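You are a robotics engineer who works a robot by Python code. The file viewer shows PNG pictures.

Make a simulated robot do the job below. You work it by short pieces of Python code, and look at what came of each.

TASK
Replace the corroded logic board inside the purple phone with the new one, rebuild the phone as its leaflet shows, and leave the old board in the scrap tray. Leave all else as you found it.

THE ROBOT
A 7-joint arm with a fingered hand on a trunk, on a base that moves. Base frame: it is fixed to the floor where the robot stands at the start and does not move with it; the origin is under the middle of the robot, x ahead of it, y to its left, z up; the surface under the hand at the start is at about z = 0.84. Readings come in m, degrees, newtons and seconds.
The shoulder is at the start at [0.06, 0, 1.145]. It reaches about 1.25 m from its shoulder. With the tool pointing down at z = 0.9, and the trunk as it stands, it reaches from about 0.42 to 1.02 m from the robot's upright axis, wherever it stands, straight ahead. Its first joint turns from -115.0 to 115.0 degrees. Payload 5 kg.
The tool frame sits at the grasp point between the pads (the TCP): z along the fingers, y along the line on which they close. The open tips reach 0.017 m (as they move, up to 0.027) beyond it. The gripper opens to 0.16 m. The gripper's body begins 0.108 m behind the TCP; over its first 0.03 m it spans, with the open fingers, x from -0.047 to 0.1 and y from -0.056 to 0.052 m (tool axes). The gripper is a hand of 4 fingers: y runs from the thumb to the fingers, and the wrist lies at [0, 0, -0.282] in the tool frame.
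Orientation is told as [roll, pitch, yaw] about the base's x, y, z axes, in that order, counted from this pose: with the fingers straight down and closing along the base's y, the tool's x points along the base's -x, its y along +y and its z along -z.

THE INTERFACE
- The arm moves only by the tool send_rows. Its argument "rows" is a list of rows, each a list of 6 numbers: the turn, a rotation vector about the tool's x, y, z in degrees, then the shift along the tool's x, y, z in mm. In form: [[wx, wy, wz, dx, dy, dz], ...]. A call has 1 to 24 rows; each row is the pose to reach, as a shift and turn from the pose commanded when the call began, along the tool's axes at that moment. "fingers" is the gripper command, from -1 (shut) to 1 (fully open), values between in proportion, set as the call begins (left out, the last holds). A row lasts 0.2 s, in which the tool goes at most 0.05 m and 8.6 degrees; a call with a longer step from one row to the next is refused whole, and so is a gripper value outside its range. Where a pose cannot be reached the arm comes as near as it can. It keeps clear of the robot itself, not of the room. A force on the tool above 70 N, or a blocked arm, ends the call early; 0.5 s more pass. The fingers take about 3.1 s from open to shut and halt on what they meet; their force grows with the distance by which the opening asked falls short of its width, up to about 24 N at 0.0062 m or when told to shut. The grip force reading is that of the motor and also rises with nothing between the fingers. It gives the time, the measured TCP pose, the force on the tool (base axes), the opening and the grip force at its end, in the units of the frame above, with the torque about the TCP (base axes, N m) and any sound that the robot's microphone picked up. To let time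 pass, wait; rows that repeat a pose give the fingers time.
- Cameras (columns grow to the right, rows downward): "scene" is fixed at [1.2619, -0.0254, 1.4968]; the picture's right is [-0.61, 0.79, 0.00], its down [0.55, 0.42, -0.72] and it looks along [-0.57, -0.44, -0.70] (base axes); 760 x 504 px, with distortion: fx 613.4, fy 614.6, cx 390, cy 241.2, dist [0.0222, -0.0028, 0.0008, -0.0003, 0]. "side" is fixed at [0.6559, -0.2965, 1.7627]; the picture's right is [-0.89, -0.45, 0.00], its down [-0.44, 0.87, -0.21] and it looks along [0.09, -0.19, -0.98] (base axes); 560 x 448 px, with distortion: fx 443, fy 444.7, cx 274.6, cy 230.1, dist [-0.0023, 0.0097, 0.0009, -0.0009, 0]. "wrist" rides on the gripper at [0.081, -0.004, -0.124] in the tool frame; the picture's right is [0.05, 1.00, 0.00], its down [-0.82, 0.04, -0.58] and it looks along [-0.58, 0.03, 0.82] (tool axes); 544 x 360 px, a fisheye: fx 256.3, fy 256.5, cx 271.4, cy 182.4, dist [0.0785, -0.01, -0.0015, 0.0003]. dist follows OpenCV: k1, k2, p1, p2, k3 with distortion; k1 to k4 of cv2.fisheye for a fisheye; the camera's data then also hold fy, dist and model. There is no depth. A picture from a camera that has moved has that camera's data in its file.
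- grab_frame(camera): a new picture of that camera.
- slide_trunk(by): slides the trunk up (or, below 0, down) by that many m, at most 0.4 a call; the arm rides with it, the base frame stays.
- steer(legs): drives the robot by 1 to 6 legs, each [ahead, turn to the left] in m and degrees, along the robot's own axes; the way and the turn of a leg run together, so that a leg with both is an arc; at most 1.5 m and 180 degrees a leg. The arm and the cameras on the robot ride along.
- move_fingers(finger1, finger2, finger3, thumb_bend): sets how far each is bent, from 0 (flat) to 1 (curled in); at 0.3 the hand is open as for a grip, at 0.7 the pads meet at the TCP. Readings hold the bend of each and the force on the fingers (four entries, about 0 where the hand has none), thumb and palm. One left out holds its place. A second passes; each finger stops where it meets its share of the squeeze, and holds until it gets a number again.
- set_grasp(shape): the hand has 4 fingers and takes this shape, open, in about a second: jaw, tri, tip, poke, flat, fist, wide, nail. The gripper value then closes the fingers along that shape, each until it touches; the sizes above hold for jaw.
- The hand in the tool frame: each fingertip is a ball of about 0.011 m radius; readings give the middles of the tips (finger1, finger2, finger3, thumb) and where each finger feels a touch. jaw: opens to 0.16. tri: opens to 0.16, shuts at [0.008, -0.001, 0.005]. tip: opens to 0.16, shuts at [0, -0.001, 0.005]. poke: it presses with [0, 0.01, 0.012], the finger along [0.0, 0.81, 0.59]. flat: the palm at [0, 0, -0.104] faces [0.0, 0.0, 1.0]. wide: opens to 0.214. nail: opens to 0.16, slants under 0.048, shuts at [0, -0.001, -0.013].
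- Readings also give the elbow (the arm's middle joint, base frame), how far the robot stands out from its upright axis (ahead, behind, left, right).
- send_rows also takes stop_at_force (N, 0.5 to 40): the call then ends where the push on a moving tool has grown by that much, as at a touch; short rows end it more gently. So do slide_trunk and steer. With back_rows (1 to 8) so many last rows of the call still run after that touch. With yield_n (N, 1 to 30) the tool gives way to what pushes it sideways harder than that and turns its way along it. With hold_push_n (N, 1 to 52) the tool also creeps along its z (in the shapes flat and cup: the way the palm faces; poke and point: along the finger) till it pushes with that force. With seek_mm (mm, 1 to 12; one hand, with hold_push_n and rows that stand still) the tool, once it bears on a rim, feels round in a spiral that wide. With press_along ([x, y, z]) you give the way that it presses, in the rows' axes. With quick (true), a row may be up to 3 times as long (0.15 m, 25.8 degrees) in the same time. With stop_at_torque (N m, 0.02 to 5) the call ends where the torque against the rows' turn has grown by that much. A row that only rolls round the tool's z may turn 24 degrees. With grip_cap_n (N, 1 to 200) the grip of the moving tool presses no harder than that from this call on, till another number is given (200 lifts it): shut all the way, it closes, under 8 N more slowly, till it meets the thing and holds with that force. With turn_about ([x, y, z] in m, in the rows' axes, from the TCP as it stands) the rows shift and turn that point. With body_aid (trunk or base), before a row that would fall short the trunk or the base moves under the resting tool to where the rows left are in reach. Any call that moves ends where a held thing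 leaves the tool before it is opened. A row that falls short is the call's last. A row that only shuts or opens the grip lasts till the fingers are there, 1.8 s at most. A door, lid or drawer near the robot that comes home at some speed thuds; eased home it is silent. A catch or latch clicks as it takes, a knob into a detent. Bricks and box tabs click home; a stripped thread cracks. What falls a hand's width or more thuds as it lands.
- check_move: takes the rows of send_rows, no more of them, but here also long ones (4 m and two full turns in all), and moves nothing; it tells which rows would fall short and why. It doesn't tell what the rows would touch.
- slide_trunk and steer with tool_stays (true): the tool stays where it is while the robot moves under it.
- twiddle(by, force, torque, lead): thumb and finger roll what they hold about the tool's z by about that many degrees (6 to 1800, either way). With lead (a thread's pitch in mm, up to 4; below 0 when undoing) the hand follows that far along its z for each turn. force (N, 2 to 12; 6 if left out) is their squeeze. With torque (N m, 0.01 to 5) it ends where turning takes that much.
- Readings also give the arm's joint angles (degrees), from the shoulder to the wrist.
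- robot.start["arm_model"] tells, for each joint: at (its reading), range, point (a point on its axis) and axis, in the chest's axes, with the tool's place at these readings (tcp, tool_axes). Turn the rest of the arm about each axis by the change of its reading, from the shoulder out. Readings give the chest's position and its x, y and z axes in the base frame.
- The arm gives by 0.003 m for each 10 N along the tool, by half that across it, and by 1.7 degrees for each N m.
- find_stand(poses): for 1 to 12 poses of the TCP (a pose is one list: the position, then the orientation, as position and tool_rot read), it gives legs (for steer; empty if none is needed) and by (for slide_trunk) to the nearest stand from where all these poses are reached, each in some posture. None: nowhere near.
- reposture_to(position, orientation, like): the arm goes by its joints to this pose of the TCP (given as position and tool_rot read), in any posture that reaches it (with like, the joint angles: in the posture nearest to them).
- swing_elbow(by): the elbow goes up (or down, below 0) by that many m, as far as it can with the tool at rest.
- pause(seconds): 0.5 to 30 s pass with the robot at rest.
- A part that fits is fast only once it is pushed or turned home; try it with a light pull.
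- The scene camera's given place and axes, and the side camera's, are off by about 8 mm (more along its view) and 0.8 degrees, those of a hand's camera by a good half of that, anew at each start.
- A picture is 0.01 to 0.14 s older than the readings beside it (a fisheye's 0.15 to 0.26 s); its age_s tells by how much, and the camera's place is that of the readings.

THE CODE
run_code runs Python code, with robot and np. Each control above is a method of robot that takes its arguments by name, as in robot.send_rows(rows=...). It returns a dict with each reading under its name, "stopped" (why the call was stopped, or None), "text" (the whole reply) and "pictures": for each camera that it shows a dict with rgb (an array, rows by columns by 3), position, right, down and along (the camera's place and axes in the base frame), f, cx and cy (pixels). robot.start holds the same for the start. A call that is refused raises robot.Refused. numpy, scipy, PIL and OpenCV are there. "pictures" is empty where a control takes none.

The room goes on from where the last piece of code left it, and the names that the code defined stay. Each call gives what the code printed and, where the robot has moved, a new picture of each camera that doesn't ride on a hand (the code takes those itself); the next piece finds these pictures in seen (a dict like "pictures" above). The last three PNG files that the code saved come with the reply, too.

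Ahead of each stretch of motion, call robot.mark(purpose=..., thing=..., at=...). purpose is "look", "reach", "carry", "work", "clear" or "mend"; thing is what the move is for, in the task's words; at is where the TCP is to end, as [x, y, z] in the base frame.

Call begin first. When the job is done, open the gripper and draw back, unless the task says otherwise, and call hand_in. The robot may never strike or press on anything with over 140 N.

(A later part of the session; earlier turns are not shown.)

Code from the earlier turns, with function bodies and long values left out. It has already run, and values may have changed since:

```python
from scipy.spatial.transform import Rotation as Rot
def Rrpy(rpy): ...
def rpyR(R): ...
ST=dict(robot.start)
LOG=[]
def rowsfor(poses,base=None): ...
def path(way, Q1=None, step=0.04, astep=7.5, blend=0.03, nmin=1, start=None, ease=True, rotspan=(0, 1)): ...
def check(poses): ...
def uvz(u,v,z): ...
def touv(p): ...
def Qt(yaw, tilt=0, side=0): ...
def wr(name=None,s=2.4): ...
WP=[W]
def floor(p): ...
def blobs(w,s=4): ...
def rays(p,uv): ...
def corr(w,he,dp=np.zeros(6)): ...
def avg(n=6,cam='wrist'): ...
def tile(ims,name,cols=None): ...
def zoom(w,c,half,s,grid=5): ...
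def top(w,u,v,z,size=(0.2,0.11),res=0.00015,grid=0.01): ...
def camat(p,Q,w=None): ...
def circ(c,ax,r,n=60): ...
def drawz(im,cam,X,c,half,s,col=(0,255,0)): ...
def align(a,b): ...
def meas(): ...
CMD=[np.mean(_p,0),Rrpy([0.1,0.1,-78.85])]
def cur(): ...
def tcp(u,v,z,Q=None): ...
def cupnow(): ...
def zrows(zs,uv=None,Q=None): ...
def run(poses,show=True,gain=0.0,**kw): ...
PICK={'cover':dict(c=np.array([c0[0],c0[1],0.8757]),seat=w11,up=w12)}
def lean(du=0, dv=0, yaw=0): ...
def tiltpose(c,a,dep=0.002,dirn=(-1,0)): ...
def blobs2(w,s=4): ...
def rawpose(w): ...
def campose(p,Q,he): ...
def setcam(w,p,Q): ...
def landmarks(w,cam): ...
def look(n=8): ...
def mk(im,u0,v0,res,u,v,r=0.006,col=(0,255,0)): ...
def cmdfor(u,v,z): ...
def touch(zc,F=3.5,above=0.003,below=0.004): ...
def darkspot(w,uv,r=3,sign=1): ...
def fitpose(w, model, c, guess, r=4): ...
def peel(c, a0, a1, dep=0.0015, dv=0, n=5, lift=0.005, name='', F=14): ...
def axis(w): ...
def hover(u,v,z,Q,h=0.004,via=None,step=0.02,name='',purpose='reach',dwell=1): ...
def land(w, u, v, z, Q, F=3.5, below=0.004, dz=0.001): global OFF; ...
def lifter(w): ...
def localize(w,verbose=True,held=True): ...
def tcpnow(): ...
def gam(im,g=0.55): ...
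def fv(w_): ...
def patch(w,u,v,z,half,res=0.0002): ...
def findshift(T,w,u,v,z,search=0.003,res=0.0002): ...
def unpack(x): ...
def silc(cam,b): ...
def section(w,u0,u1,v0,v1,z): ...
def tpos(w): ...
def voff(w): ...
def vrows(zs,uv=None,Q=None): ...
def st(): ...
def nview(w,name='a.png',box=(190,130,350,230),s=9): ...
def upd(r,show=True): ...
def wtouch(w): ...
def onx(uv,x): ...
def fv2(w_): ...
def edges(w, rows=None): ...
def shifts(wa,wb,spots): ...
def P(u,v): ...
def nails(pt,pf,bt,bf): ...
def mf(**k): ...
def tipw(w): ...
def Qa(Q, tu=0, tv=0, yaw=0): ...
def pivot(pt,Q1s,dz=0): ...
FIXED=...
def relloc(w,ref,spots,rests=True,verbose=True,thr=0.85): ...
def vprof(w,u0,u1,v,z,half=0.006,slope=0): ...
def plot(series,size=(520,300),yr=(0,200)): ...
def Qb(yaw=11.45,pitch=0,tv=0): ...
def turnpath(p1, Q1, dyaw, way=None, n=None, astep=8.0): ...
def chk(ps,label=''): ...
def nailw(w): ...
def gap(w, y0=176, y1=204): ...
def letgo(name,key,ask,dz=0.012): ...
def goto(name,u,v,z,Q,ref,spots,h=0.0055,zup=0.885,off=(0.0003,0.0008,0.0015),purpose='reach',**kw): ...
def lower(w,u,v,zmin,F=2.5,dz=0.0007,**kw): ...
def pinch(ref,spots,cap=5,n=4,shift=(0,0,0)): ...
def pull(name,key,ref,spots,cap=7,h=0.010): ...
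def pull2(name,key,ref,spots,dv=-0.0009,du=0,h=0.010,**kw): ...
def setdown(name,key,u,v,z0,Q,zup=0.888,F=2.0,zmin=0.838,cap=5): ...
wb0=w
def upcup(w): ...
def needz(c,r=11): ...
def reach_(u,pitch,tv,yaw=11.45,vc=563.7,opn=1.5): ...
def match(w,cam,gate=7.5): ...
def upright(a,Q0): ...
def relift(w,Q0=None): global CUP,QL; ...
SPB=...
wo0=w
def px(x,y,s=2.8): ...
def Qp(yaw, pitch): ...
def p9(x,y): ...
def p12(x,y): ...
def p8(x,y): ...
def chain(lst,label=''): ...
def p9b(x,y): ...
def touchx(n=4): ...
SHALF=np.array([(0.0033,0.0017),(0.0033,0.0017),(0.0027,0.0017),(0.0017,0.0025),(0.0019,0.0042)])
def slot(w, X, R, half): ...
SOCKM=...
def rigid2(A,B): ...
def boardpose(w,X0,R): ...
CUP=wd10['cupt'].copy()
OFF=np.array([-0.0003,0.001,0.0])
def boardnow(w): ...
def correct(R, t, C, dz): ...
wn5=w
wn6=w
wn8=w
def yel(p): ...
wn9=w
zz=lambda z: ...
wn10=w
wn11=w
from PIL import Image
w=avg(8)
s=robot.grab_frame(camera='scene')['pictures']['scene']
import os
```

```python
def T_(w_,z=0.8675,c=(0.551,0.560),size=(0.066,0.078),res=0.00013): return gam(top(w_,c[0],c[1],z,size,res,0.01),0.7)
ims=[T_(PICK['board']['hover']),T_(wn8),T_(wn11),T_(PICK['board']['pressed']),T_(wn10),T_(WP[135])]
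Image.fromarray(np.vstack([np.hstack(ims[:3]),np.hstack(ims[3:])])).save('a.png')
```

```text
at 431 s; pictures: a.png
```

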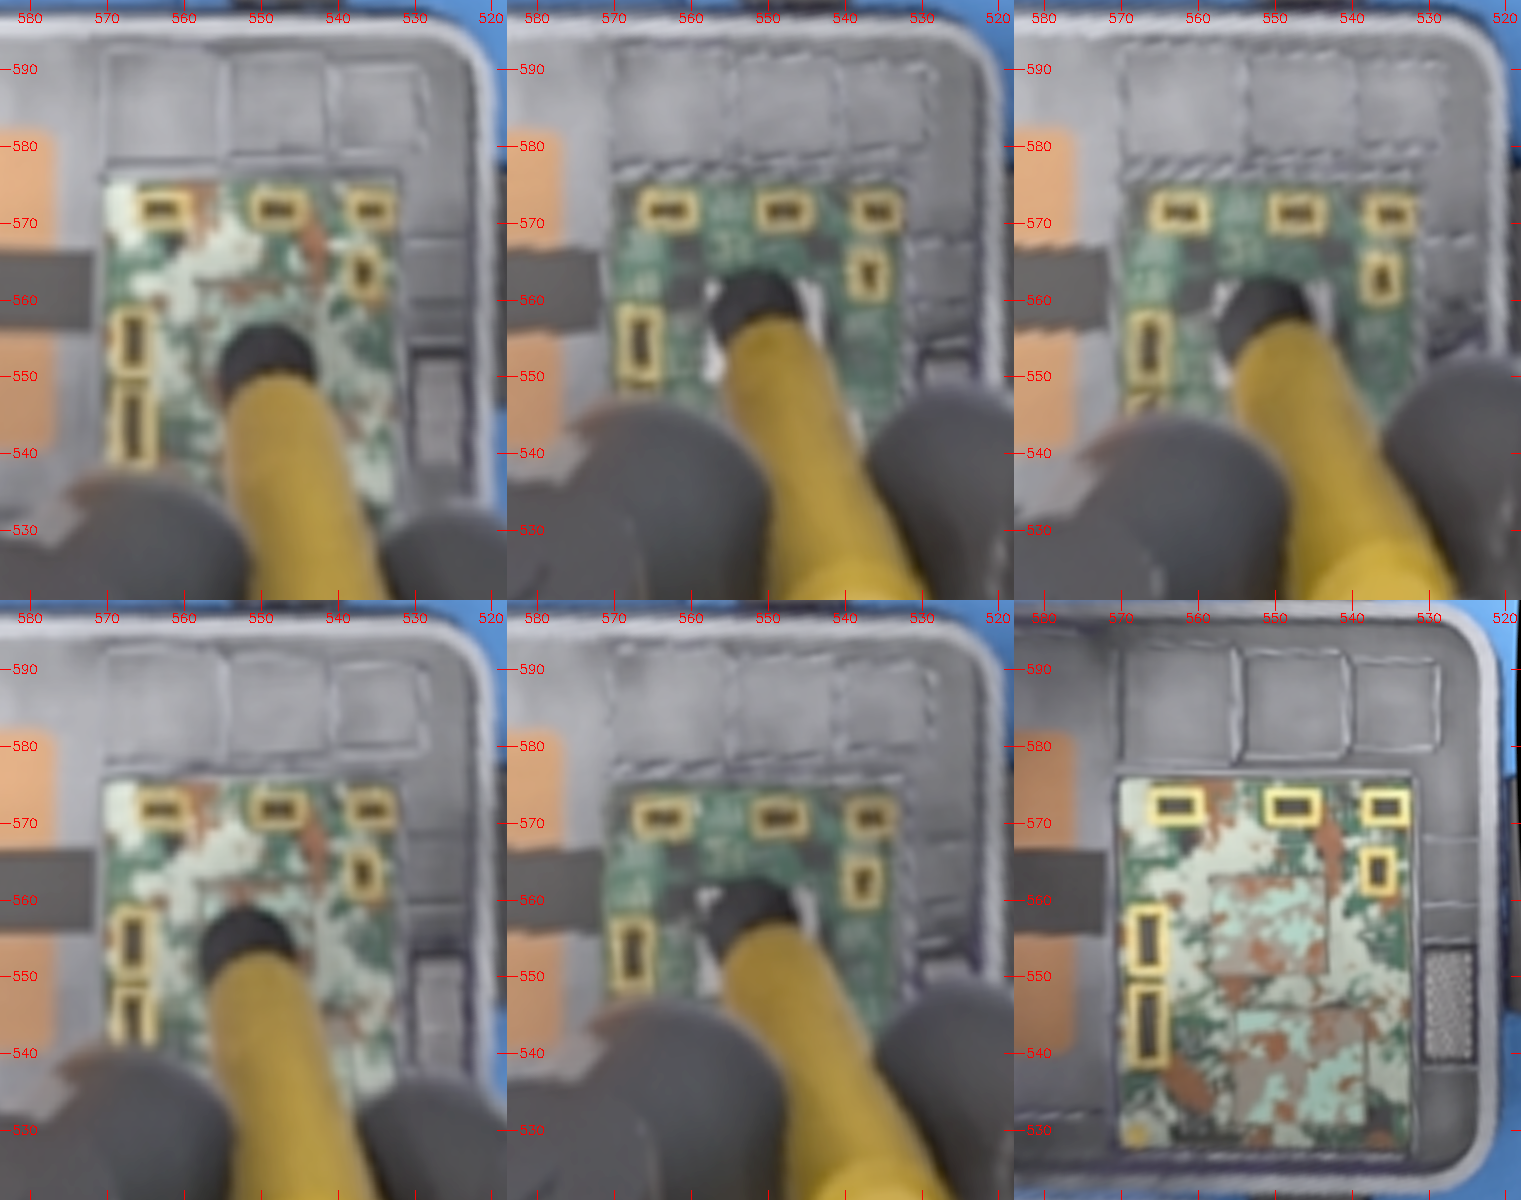

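```python
c=cupnow(); Q0=cur()[1]; print(c*1000, OFF*1000)
robot.mark(purpose='reach',thing='new board',at=list(tcp(0.5465,0.5405,0.8755)))
run([(tcp(c[0],c[1],z,Q0),Q0) for z in (0.8700,0.8725,0.8750,0.8760)]); st()
wn12=look(8); nview(wn12,'a.png',(170,90,370,230),8)
```

```text
[550.2122 561.7945 867.9542] [-0.3  1.   0. ]
t 432.1 cup [549.8 560.  875.7] rot [-10.6, 1.7, 107.8] Fuv [-0.1  0.6  0.1] T [-0.03, 0.0, -0.03] w 0.0091 stop None
   meas-cmd [ 2.  -1.8  0.3]
   tips [-0.0001, 0.0152, 0.0056] [0.0, -0.0144, 0.0027] touch [None, [0.0, 0.0074, 0.0058], None, [-0.0001, -0.0049, 0.0039]] ff [0.1, 14.9, 0.0, 0.1, 15.0, 0.1] 16.3 bend [0.27, 0.68, 0.27, 0.68] idle [0.0303, 0.0954, 0.0039]
  loc n=2+0 rms 0.37 cmd [550.2 561.8 876. ] vis-cmd [ 1.24 -1.02 -0.12] [-0.59  2.83  0.05] cup [551.2 559.8 875.8] L [267.1 145.3 273.8 198.8]
at 432 s; pictures: scene, side, a.png
```

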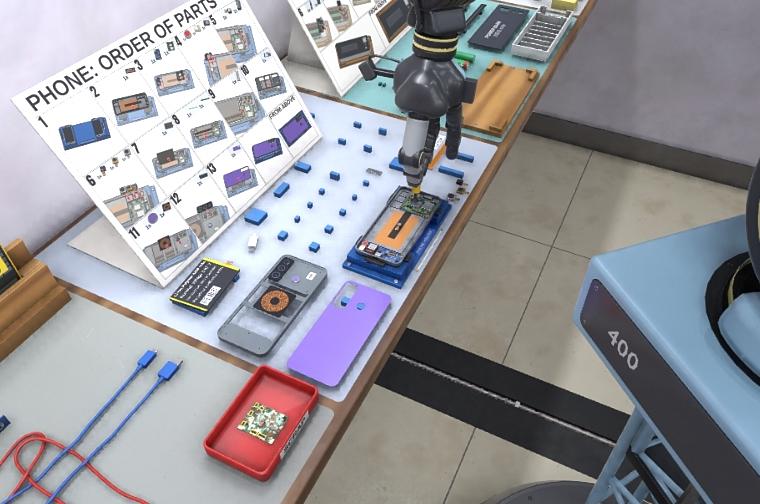

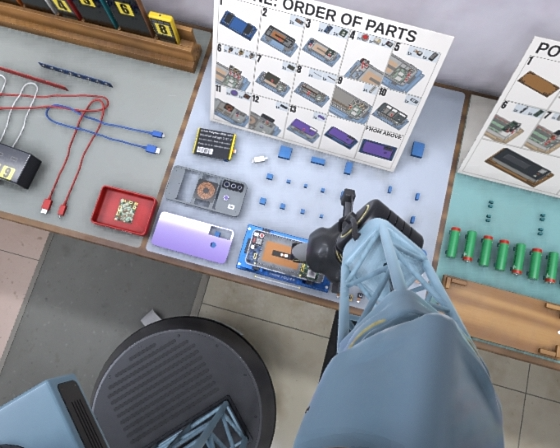

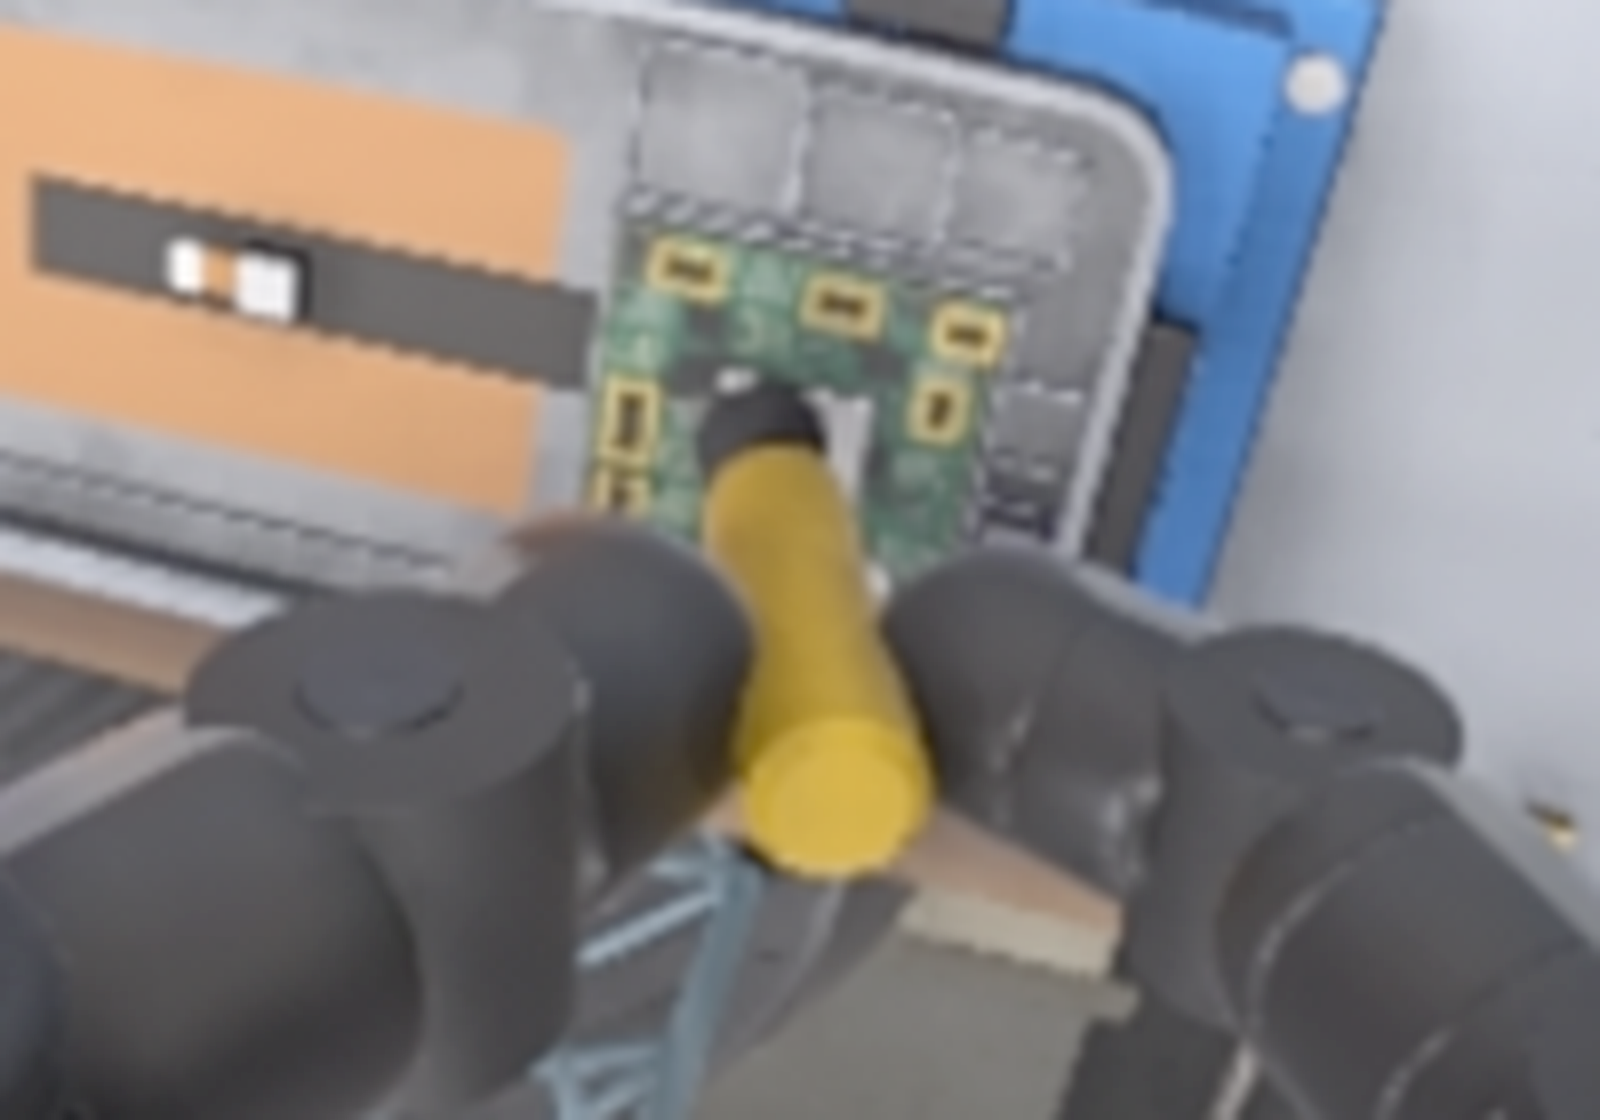

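```python
QL=lean(0,0,-6.2)
g=np.array([0.5462,0.5405,0.8765]); robot.mark(purpose='reach',thing='new board',at=list(tcp(g[0],g[1],0.8695)))
ps=path([tcp(*g)],QL,step=0.008,astep=4); run(ps+ps[-1:])
wn13=look(10); relloc(wn13,wo0,SPB); upcup(wn13)
ims=[T_(PICK['board']['hover']),T_(wn13),T_(WP[135])]
Image.fromarray(np.hstack(ims)).save('a.png'); nview(wn13,'b.png',(190,70,350,190),9)
```

```text
t 434.3 cup [544.8 538.3 878.1] rot [6.1, 0.0, 101.8] Fuv [-0.2  0.1  0.2] T [0.01, 0.0, -0.01] w 0.0087 stop None
   meas-cmd [ 1.  -2.1  1.5]
  loc n=2+0 rms 0.27 cmd [546.2 540.5 876.5] vis-cmd [ 0.86 -0.23  1.9 ] [-0.45  2.72 -0.1 ] cup [547.4 539.3 878.4] L [266.5 145.2 273.9 198.9]
  rel n=2+15 rms 2.58 tcp [551.19 541.21 926.5 ] vis-cmd [ 3.84 -0.5   1.48] [-0.42  2.77 -0.07]
   cup [548.06 538.93 878.06] cmd [546.2 540.5 876.5]
at 434 s; pictures: scene, side, a.png, b.png
```

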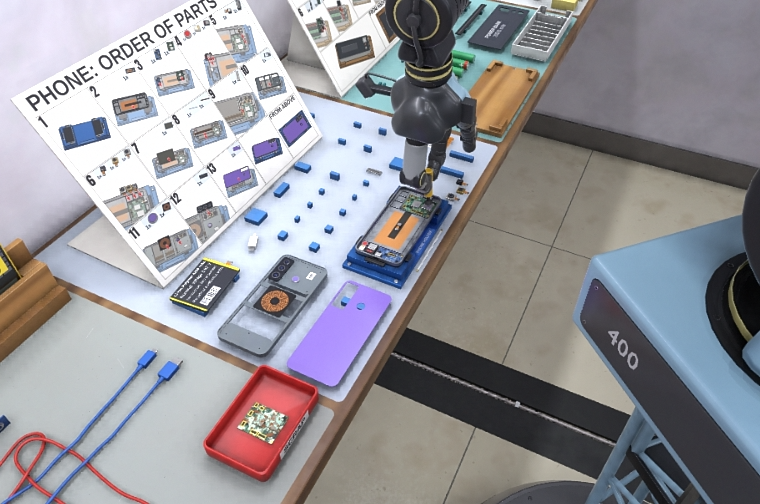

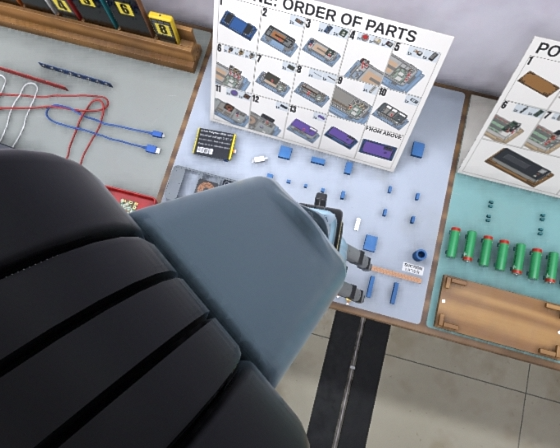

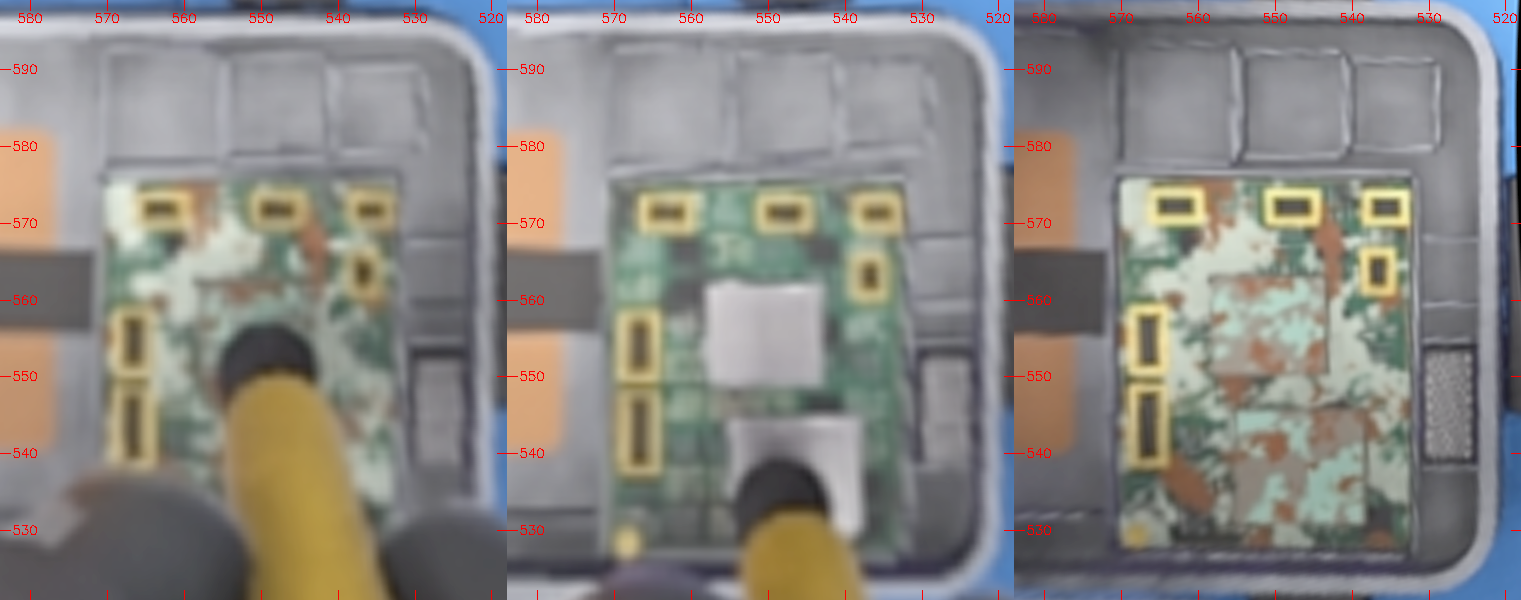

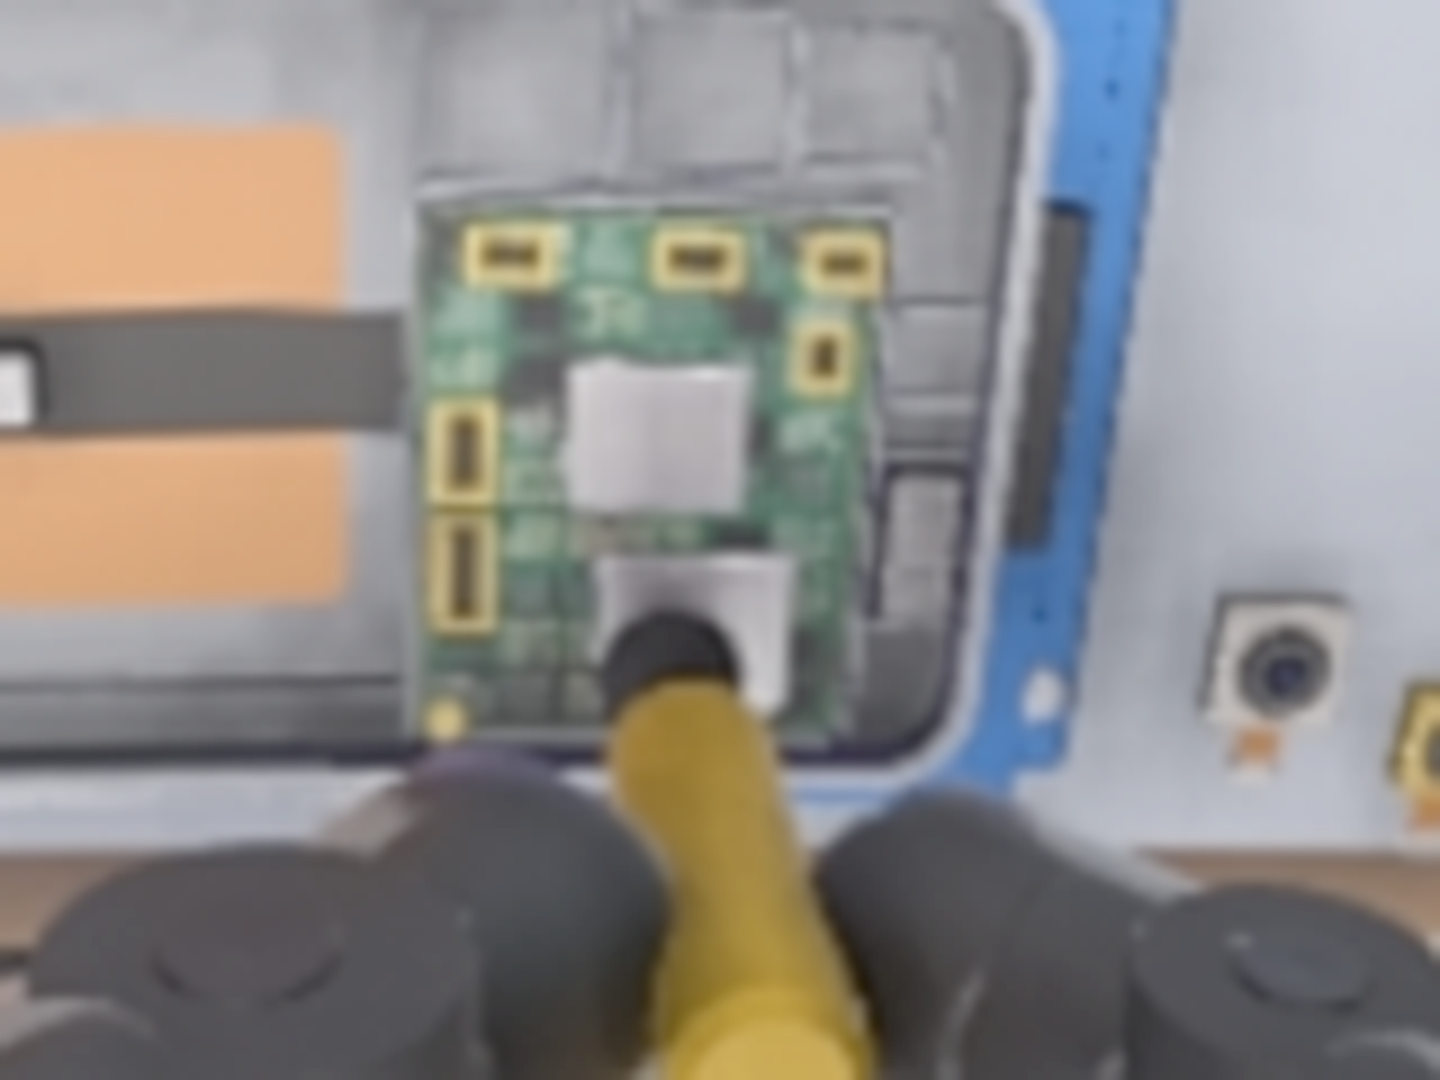

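```python
print(SHALF); print(np.array([touv(x) for x in SOCKM])*1000)
S6=list(SOCKM)+[uvz(0.5666,0.5437,0.8675)]; H6=list(SHALF)+[(0.002,0.0052)]
I3=np.eye(3)
def socks(w_):
    return np.array([touv(slot(w_,x,I3,h))[:2]*1000 for x,h in zip(S6,H6)])
for nm,w_ in [('old hover',PICK['board']['hover']),('old 135',WP[135]),('wo0',wo0),('wb0',wb0),('new13',wn13)]:
    try: print(nm,(tpos(w_)*1000).round(1),socks(w_).round(2).tolist())
    except Exception as e: print(nm,e)
print(SPB)
```

```text
[[0.0033 0.0017]
 [0.0033 0.0017]
 [0.0027 0.0017]
 [0.0017 0.0025]
 [0.0019 0.0042]]
[[563.   571.75 867.5 ]
 [547.87 571.7  867.5 ]
 [535.68 571.58 867.5 ]
 [536.75 563.45 867.5 ]
 [566.6  554.55 867.5 ]]
old hover [551.8 553.4 924.6] [[563.08, 571.78], [547.98, 571.66], [535.72, 571.56], [536.72, 563.48], [566.53, 554.7], [566.7, 543.51]]
old 135 [611.5 559.8 880.9] [[562.96, 572.21], [547.77, 572.09], [535.6, 572.03], [536.63, 563.71], [566.49, 554.74], [566.55, 543.13]]
wo0 [551.8 553.4 924.6] [[563.08, 571.78], [547.98, 571.66], [535.72, 571.56], [536.72, 563.48], [566.53, 554.7], [566.7, 543.51]]
wb0 [612.4 563.1 923.5] [[562.57, 571.67], [547.41, 571.73], [535.18, 571.71], [540.15, 564.7], [567.53, 560.83], [566.14, 543.6]]
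new13 [551.2 541.2 926.5] [[563.11, 571.34], [547.79, 571.27], [535.76, 571.27], [536.72, 563.03], [566.69, 553.9], [566.66, 542.71]]
[(0.6643, 0.5888, 0.8701, 0.005), (0.668, 0.576, 0.8695, 0.006), (0.527, 0.5518, 0.87, 0.004), (0.527, 0.541, 0.87, 0.004), (0.5074, 0.5227, 0.8505, 0.004), (0.507, 0.5984, 0.85, 0.004), (0.695, 0.5227, 0.8505, 0.004), (0.695, 0.5984, 0.8505, 0.004), (0.6745, 0.531, 0.8685, 0.003), (0.6505, 0.5212, 0.868, 0.003), (0.663, 0.5212, 0.868, 0.003), (0.676, 0.561, 0.87, 0.004), (0.5185, 0.5755, 0.868, 0.003), (0.5455, 0.601, 0.868, 0.005), (0.655, 0.601, 0.868, 0.005), (0.502, 0.609, 0.8498, 0.004), (0.481, 0.5235, 0.848, 0.006)]
at 434 s; pictures: none, as the robot has not moved
```

```python
robot.mark(purpose='work',thing='new board',at=list(tcp(0.5452,0.5415,0.8675)))
OFF=wn13['cup']-wn13['cmd']; g=cmdfor(0.5470,0.5382,0.870); print(g*1000)
r=run(zrows(np.r_[0.8745,0.8725,np.arange(0.8712,0.8655,-0.0007)],g[:2]),stop_at_force=2.5); st()
wn14=look(8); relloc(wn14,wn13,SPB); upcup(wn14); print(socks(wn14).round(2).tolist()); nview(wn14,'b.png',(190,70,350,190),9)
```

```text
[545.1444 539.7719 868.4392]
t 436.9 cup [545.4 537.4 868.6] rot [6.1, 0.0, 101.8] Fuv [0.5 0.5 0.7] T [0.0, -0.02, 0.0] w 0.0086 stop stopped in row 11: the force on the tool changed by as much as was asked; the commanded pose now lies on the row's line, as far along as the tool got
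   >> heard: snap
   >> stopped in row 11: the force on the tool changed by as much as was asked; the commanded pose now lies on the row's line, as far along as the tool got
   tips [0.0009, 0.0163, 0.007] [0.0, -0.0144, 0.0027] touch [None, [-0.0002, 0.0085, 0.006], None, [0.0003, -0.0051, 0.0037]] ff [0.0, 14.2, 0.0, 0.1, 14.3, 0.0] 16.4 bend [0.27, 0.67, 0.27, 0.68] idle [0.0303, 0.0954, 0.0039]
  loc n=1+0 rms 0.09 cmd [545.1 539.8 868.5] vis-cmd [ 0.71 -1.66  0.37] [-0.46  2.6  -0.01] cup [546.4 537.5 868.8] L [266.2 144.8 274.2 199.1]
  rel n=1+17 rms 1.58 tcp [550.42 539.75 917.11] vis-cmd [ 4.13 -1.23  0.11] [-0.45  2.87 -0.05]
   cup [547.37 537.8  868.65] cmd [545.14 539.77 868.48]
[[563.09, 571.84], [547.89, 571.77], [535.75, 571.76], [536.81, 563.59], [566.52, 554.6], [566.57, 543.74]]
at 437 s; pictures: scene, side, b.png
```

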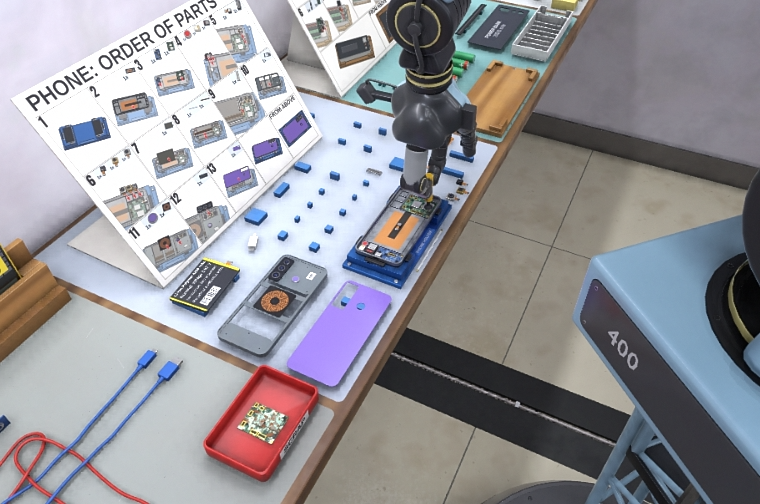

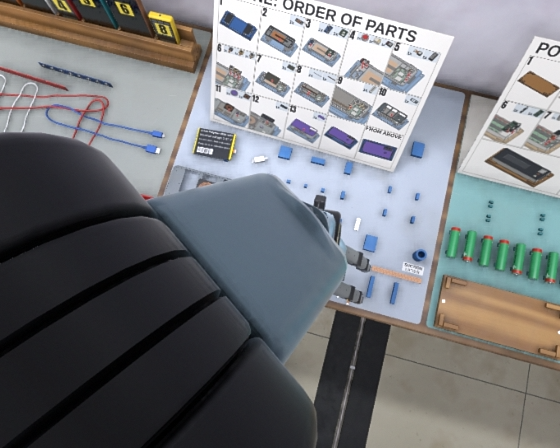

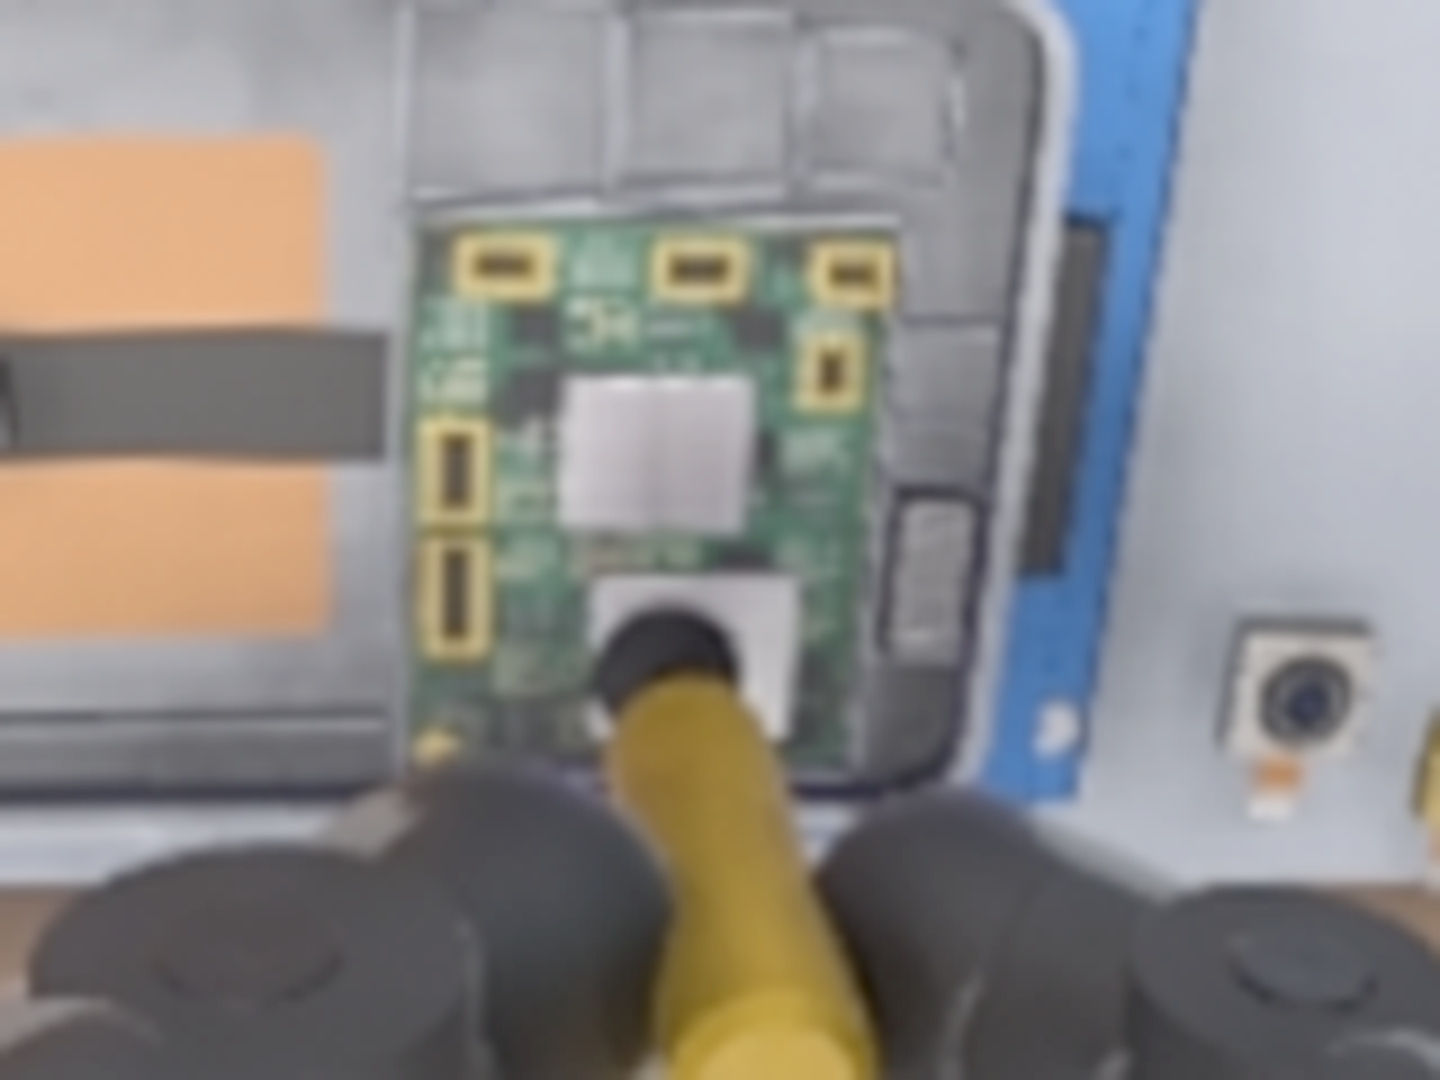

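```python
c=cupnow(); CB=c.copy(); robot.mark(purpose='work',thing='new board',at=list(tcp(c[0],c[1],c[2]+0.0011)))
r=run(zrows(c[2]+np.array([-0.0008,-0.0012,-0.0002,0.0007,0.0011,0.0011,0.0011,0.0011]))); print(r.get('mean force'))
wn15=look(8); relloc(wn15,wn13,SPB); upcup(wn15); print(socks(wn15).round(2).tolist())
```

```text
t 438.5 cup [544.6 537.  870.3] rot [6.0, 0.0, 101.8] Fuv [ 1.  -0.2 -1.8] T [-0.02, -0.03, 0.03] w 0.008 stop None
   >> mean force: [0.72, 0.0, -2.25]
   meas-cmd [ 1.5 -2.7  1.1]
[0.72, 0.0, -2.25]
  loc n=1+0 rms 0.09 cmd [545.1 539.8 869.6] vis-cmd [-0.99 -2.4  -1.24] [-0.5   2.68  0.04] cup [545.3 537.1 868.2] L [265.5 144.3 274.8 198.8]
  rel n=1+16 rms 1.87 tcp [549.29 539.37 917.66] vis-cmd [ 3.   -1.61 -0.44] [-0.52  2.85 -0.05]
   cup [546.86 537.88 869.14] cmd [545.14 539.77 869.58]
[[563.13, 571.76], [547.83, 571.84], [535.78, 571.75], [536.78, 563.45], [566.6, 554.42], [566.6, 543.89]]
at 439 s; pictures: scene, side
```

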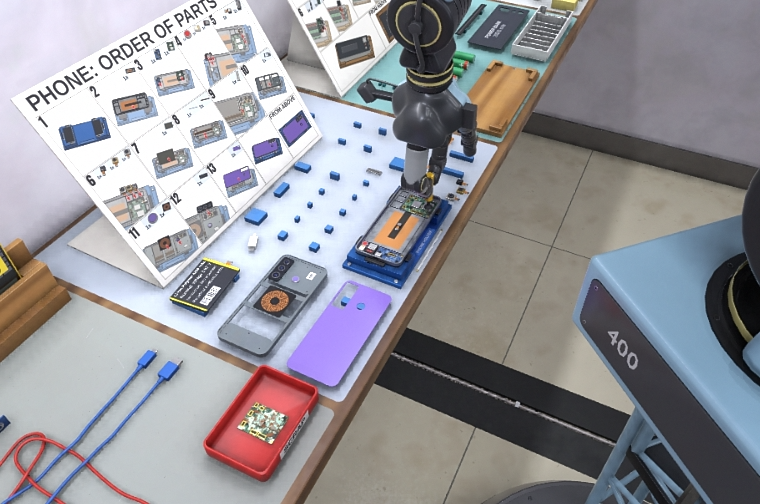

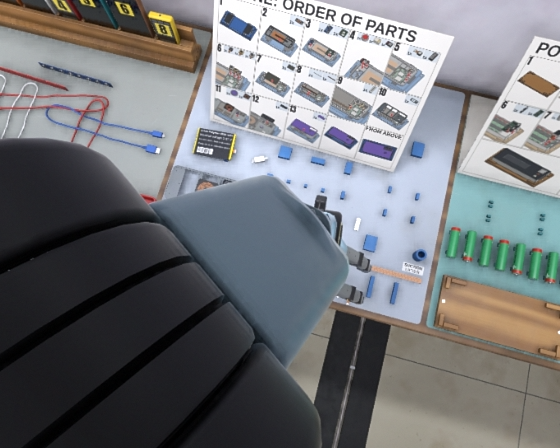

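```python
peel(CB+[0,0,0.0002],0,15,dep=0.0017,name='new board')
wn16=look(8); relloc(wn16,wn13,SPB); upcup(wn16); print(socks(wn16).round(2).tolist()); nview(wn16,'b.png',(170,70,370,210),7)
for k in ['rest','left']: w_=PICK['battery'][k]; print(k,(tpos(w_)*1000).round(1),(w_['cup']*1000).round(1))
for i in (136,137,138): w_=WP[i]; print(i,(tpos(w_)*1000).round(1),w_.get('cup') is not None and (w_['cup']*1000).round(1), (w_['cmd']*1000).round(1))
```

```text
t 440.5 cup [546.7 537.6 871.2] rot [21.3, 0.0, 101.7] Fuv [-0.6  0.3  3. ] T [-0.02, 0.0, 0.03] w 0.0079 stop None
   meas-cmd [ 3.9 -2.2  1.1]
t 441.3 cup [545.5 537.6 877.5] rot [21.3, 0.0, 101.7] Fuv [ 0.1 -0.5  0.9] T [0.02, 0.07, 0.0] w 0.0079 stop None
   meas-cmd [ 2.7 -2.1  1.5]
[0.0, 14.5, 0.0, 0.0, 14.6, 0.1] [None, [0.0005, 0.0095, 0.0057], None, [-0.0003, -0.0038, 0.004]] [0.27, 0.67, 0.27, 0.68]
  loc n=2+0 rms 1.41 cmd [545.1 539.8 875.2] vis-cmd [-0.43 -0.69  1.05] [-0.59  2.97 -0.14] cup [546.1 538.4 875.7] L [265.  144.8 275.6 198.6]
  rel n=1+12 rms 2.65 tcp [561.69 540.23 922.08] vis-cmd [ 2.89 -0.75  0.33] [-0.69  2.95 -0.12]
   cup [546.95 538.4  875.76] cmd [545.14 539.77 875.18]
[[562.51, 571.82], [547.52, 571.74], [535.2, 571.63], [536.31, 563.38], [566.16, 554.54], [566.32, 543.53]]
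rest [821.7 761.9 904.5] [821.1 760.8 856. ]
left [832.5 761.5 908.5] [820.6 763.9 861.4]
136 [821.5 761.4 939.3] False [820.6 759.  937.6]
137 [820.6 759.4 904.8] [820.6 761.3 856.2] [821.1 757.8 855.9]
138 [832.5 761.5 908.5] [820.6 763.9 861.4] [820.8 760.1 862.2]
at 441 s; pictures: scene, side, b.png
```

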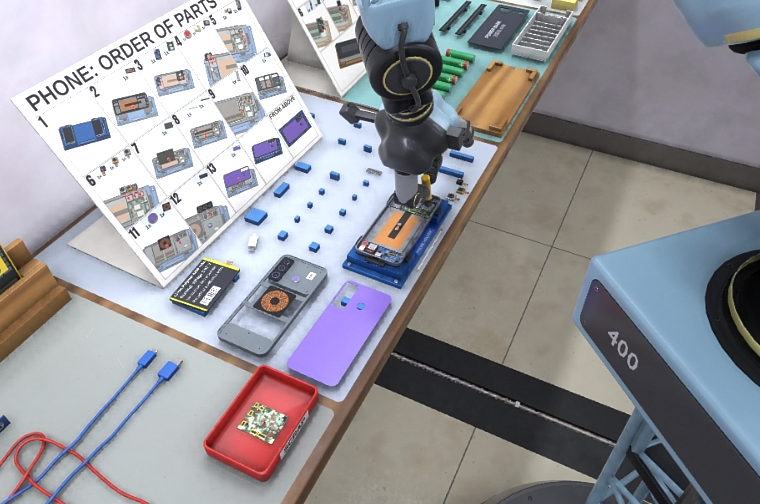

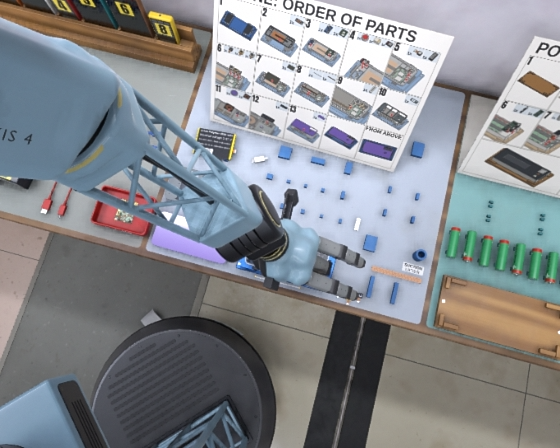

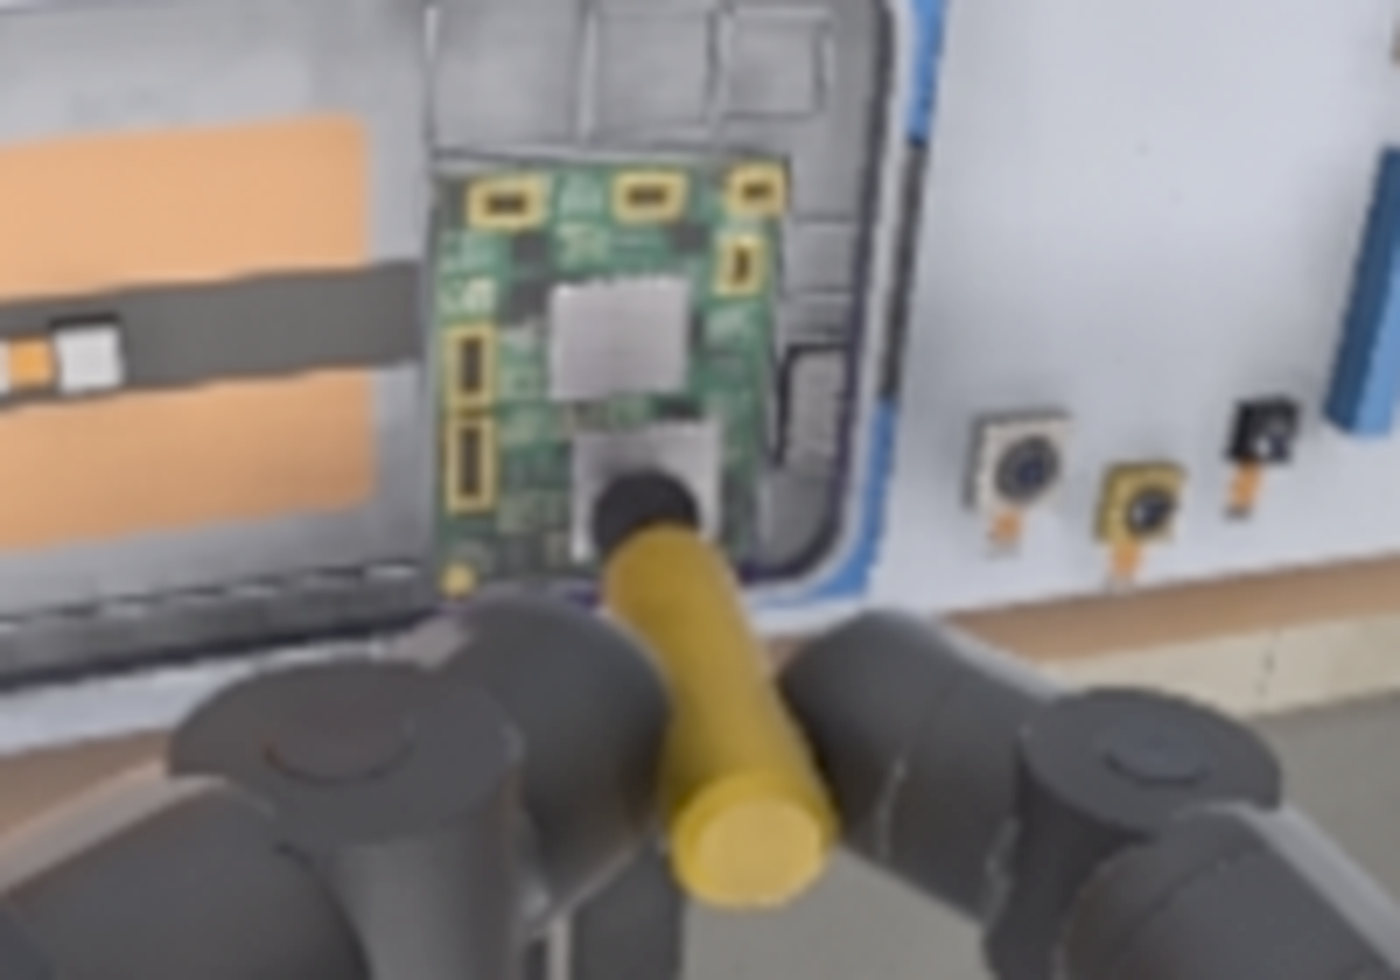

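```python
for w_ in (wn5,wn6,wn8,wn9,wn11,wn12,wn13,wn14,wn16):
    print(Rot.from_matrix(rawpose(w_)[1]@w_['tcp'][1].T).as_rotvec(degrees=True).round(2), (touv(rawpose(w_)[0]-w_['tcp'][0])*1000).round(2), (voff(w_)*1000).round(2))
```

```text
[ 0.18 -0.11 -0.06] [ 0.64 -3.72  0.57] [ 1.03 -2.2  -0.12]
[ 0.23 -0.1  -0.24] [ 0.34 -2.4   0.24] [ 0.67 -1.88  0.08]
[ 0.13 -0.05 -0.33] [-0.69 -2.84  4.83] [ 0.79 -2.18  4.31]
[ 0.2  -0.06 -0.26] [-0.86 -2.29  0.  ] [ 0.33 -1.87  0.22]
[-0.6   3.01 -0.07] [ 1.84 -3.08  3.37] [ 2.05 -1.29  3.2 ]
[-0.58  2.84 -0.07] [ 1.29 -2.5   0.52] [ 3.61 -1.02  0.47]
[-0.44  2.72 -0.12] [ 1.03 -1.78  0.86] [ 3.84 -0.5   1.48]
[-0.45  2.61 -0.03] [ 2.46 -2.95  1.11] [ 4.13 -1.23  0.11]
[-0.58  2.97 -0.13] [ 1.67 -2.44  0.88] [ 2.89 -0.75  0.33]
at 441 s; pictures: none, as the robot has not moved
```

```python
dR=Rot.from_rotvec(np.array([-0.70,2.85,0.0]),degrees=True).as_matrix()
p,Q=cur(); CMD[:]=[p+uvz(0.0018,0,0.0005)-uvz(0,0,0),dR@Q]
wn16['tcp']=cur(); print(axis(wn16)[0]); relift(wn16); print(CUP, Rot.from_matrix(QL@Qt(0).T).as_euler('xyz',degrees=True))
OFF=np.array([0.0,0.0005,0.0003]); c=cupnow()
g=cmdfor(0.8210,0.7605,0.856)
way=[tcp(c[0]+0.004,c[1]+0.004,0.895),tcp(g[0]-0.02,g[1]-0.02,0.895),tcp(g[0],g[1],0.872),tcp(g[0],g[1],0.863)]
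ps=path(way,QL,step=0.04,blend=0.02,rotspan=(0,0.7)); chk(ps)
robot.mark(purpose='carry',thing='suction lifter',at=list(tcp(*g))); run(ps+ps[-1:])
wp0=look(8); relloc(wp0,WP[137],FIXED); upcup(wp0)
Image.fromarray(wp0['rgb']).resize((1632,1080),Image.LANCZOS).save('a.png')
```

```text
[13.6  -1.47]
   cup [546.95 538.4  875.76] cmd [545.94 539.21 875.91]
[-0.002  -0.0032  0.0485] [  7.6282   0.3    101.47  ]
 every row is in reach
t 445.0 cup [822.4 759.8 862.1] rot [7.4, 0.3, 101.4] Fuv [-0.   0.2  0.4] T [0.01, 0.01, -0.01] w 0.008 stop None
   meas-cmd [ 1.2 -0.2 -0.9]
  loc n=5+0 rms 1.77 cmd [821. 760. 863.] vis-cmd [1.25 1.17 0.36] [ 0.03 -0.17 -0.2 ] cup [822.  761.3 863.4] L [265.4 144.7 275.7 197.8]
  rel n=4+3 rms 1.20 tcp [825.51 762.92 912.52] vis-cmd [1.2  1.2  1.02] [ 0.03 -0.3  -0.17]
   cup [822.21 761.34 864.03] cmd [821. 760. 863.]
at 445 s; pictures: scene, side, a.png
```

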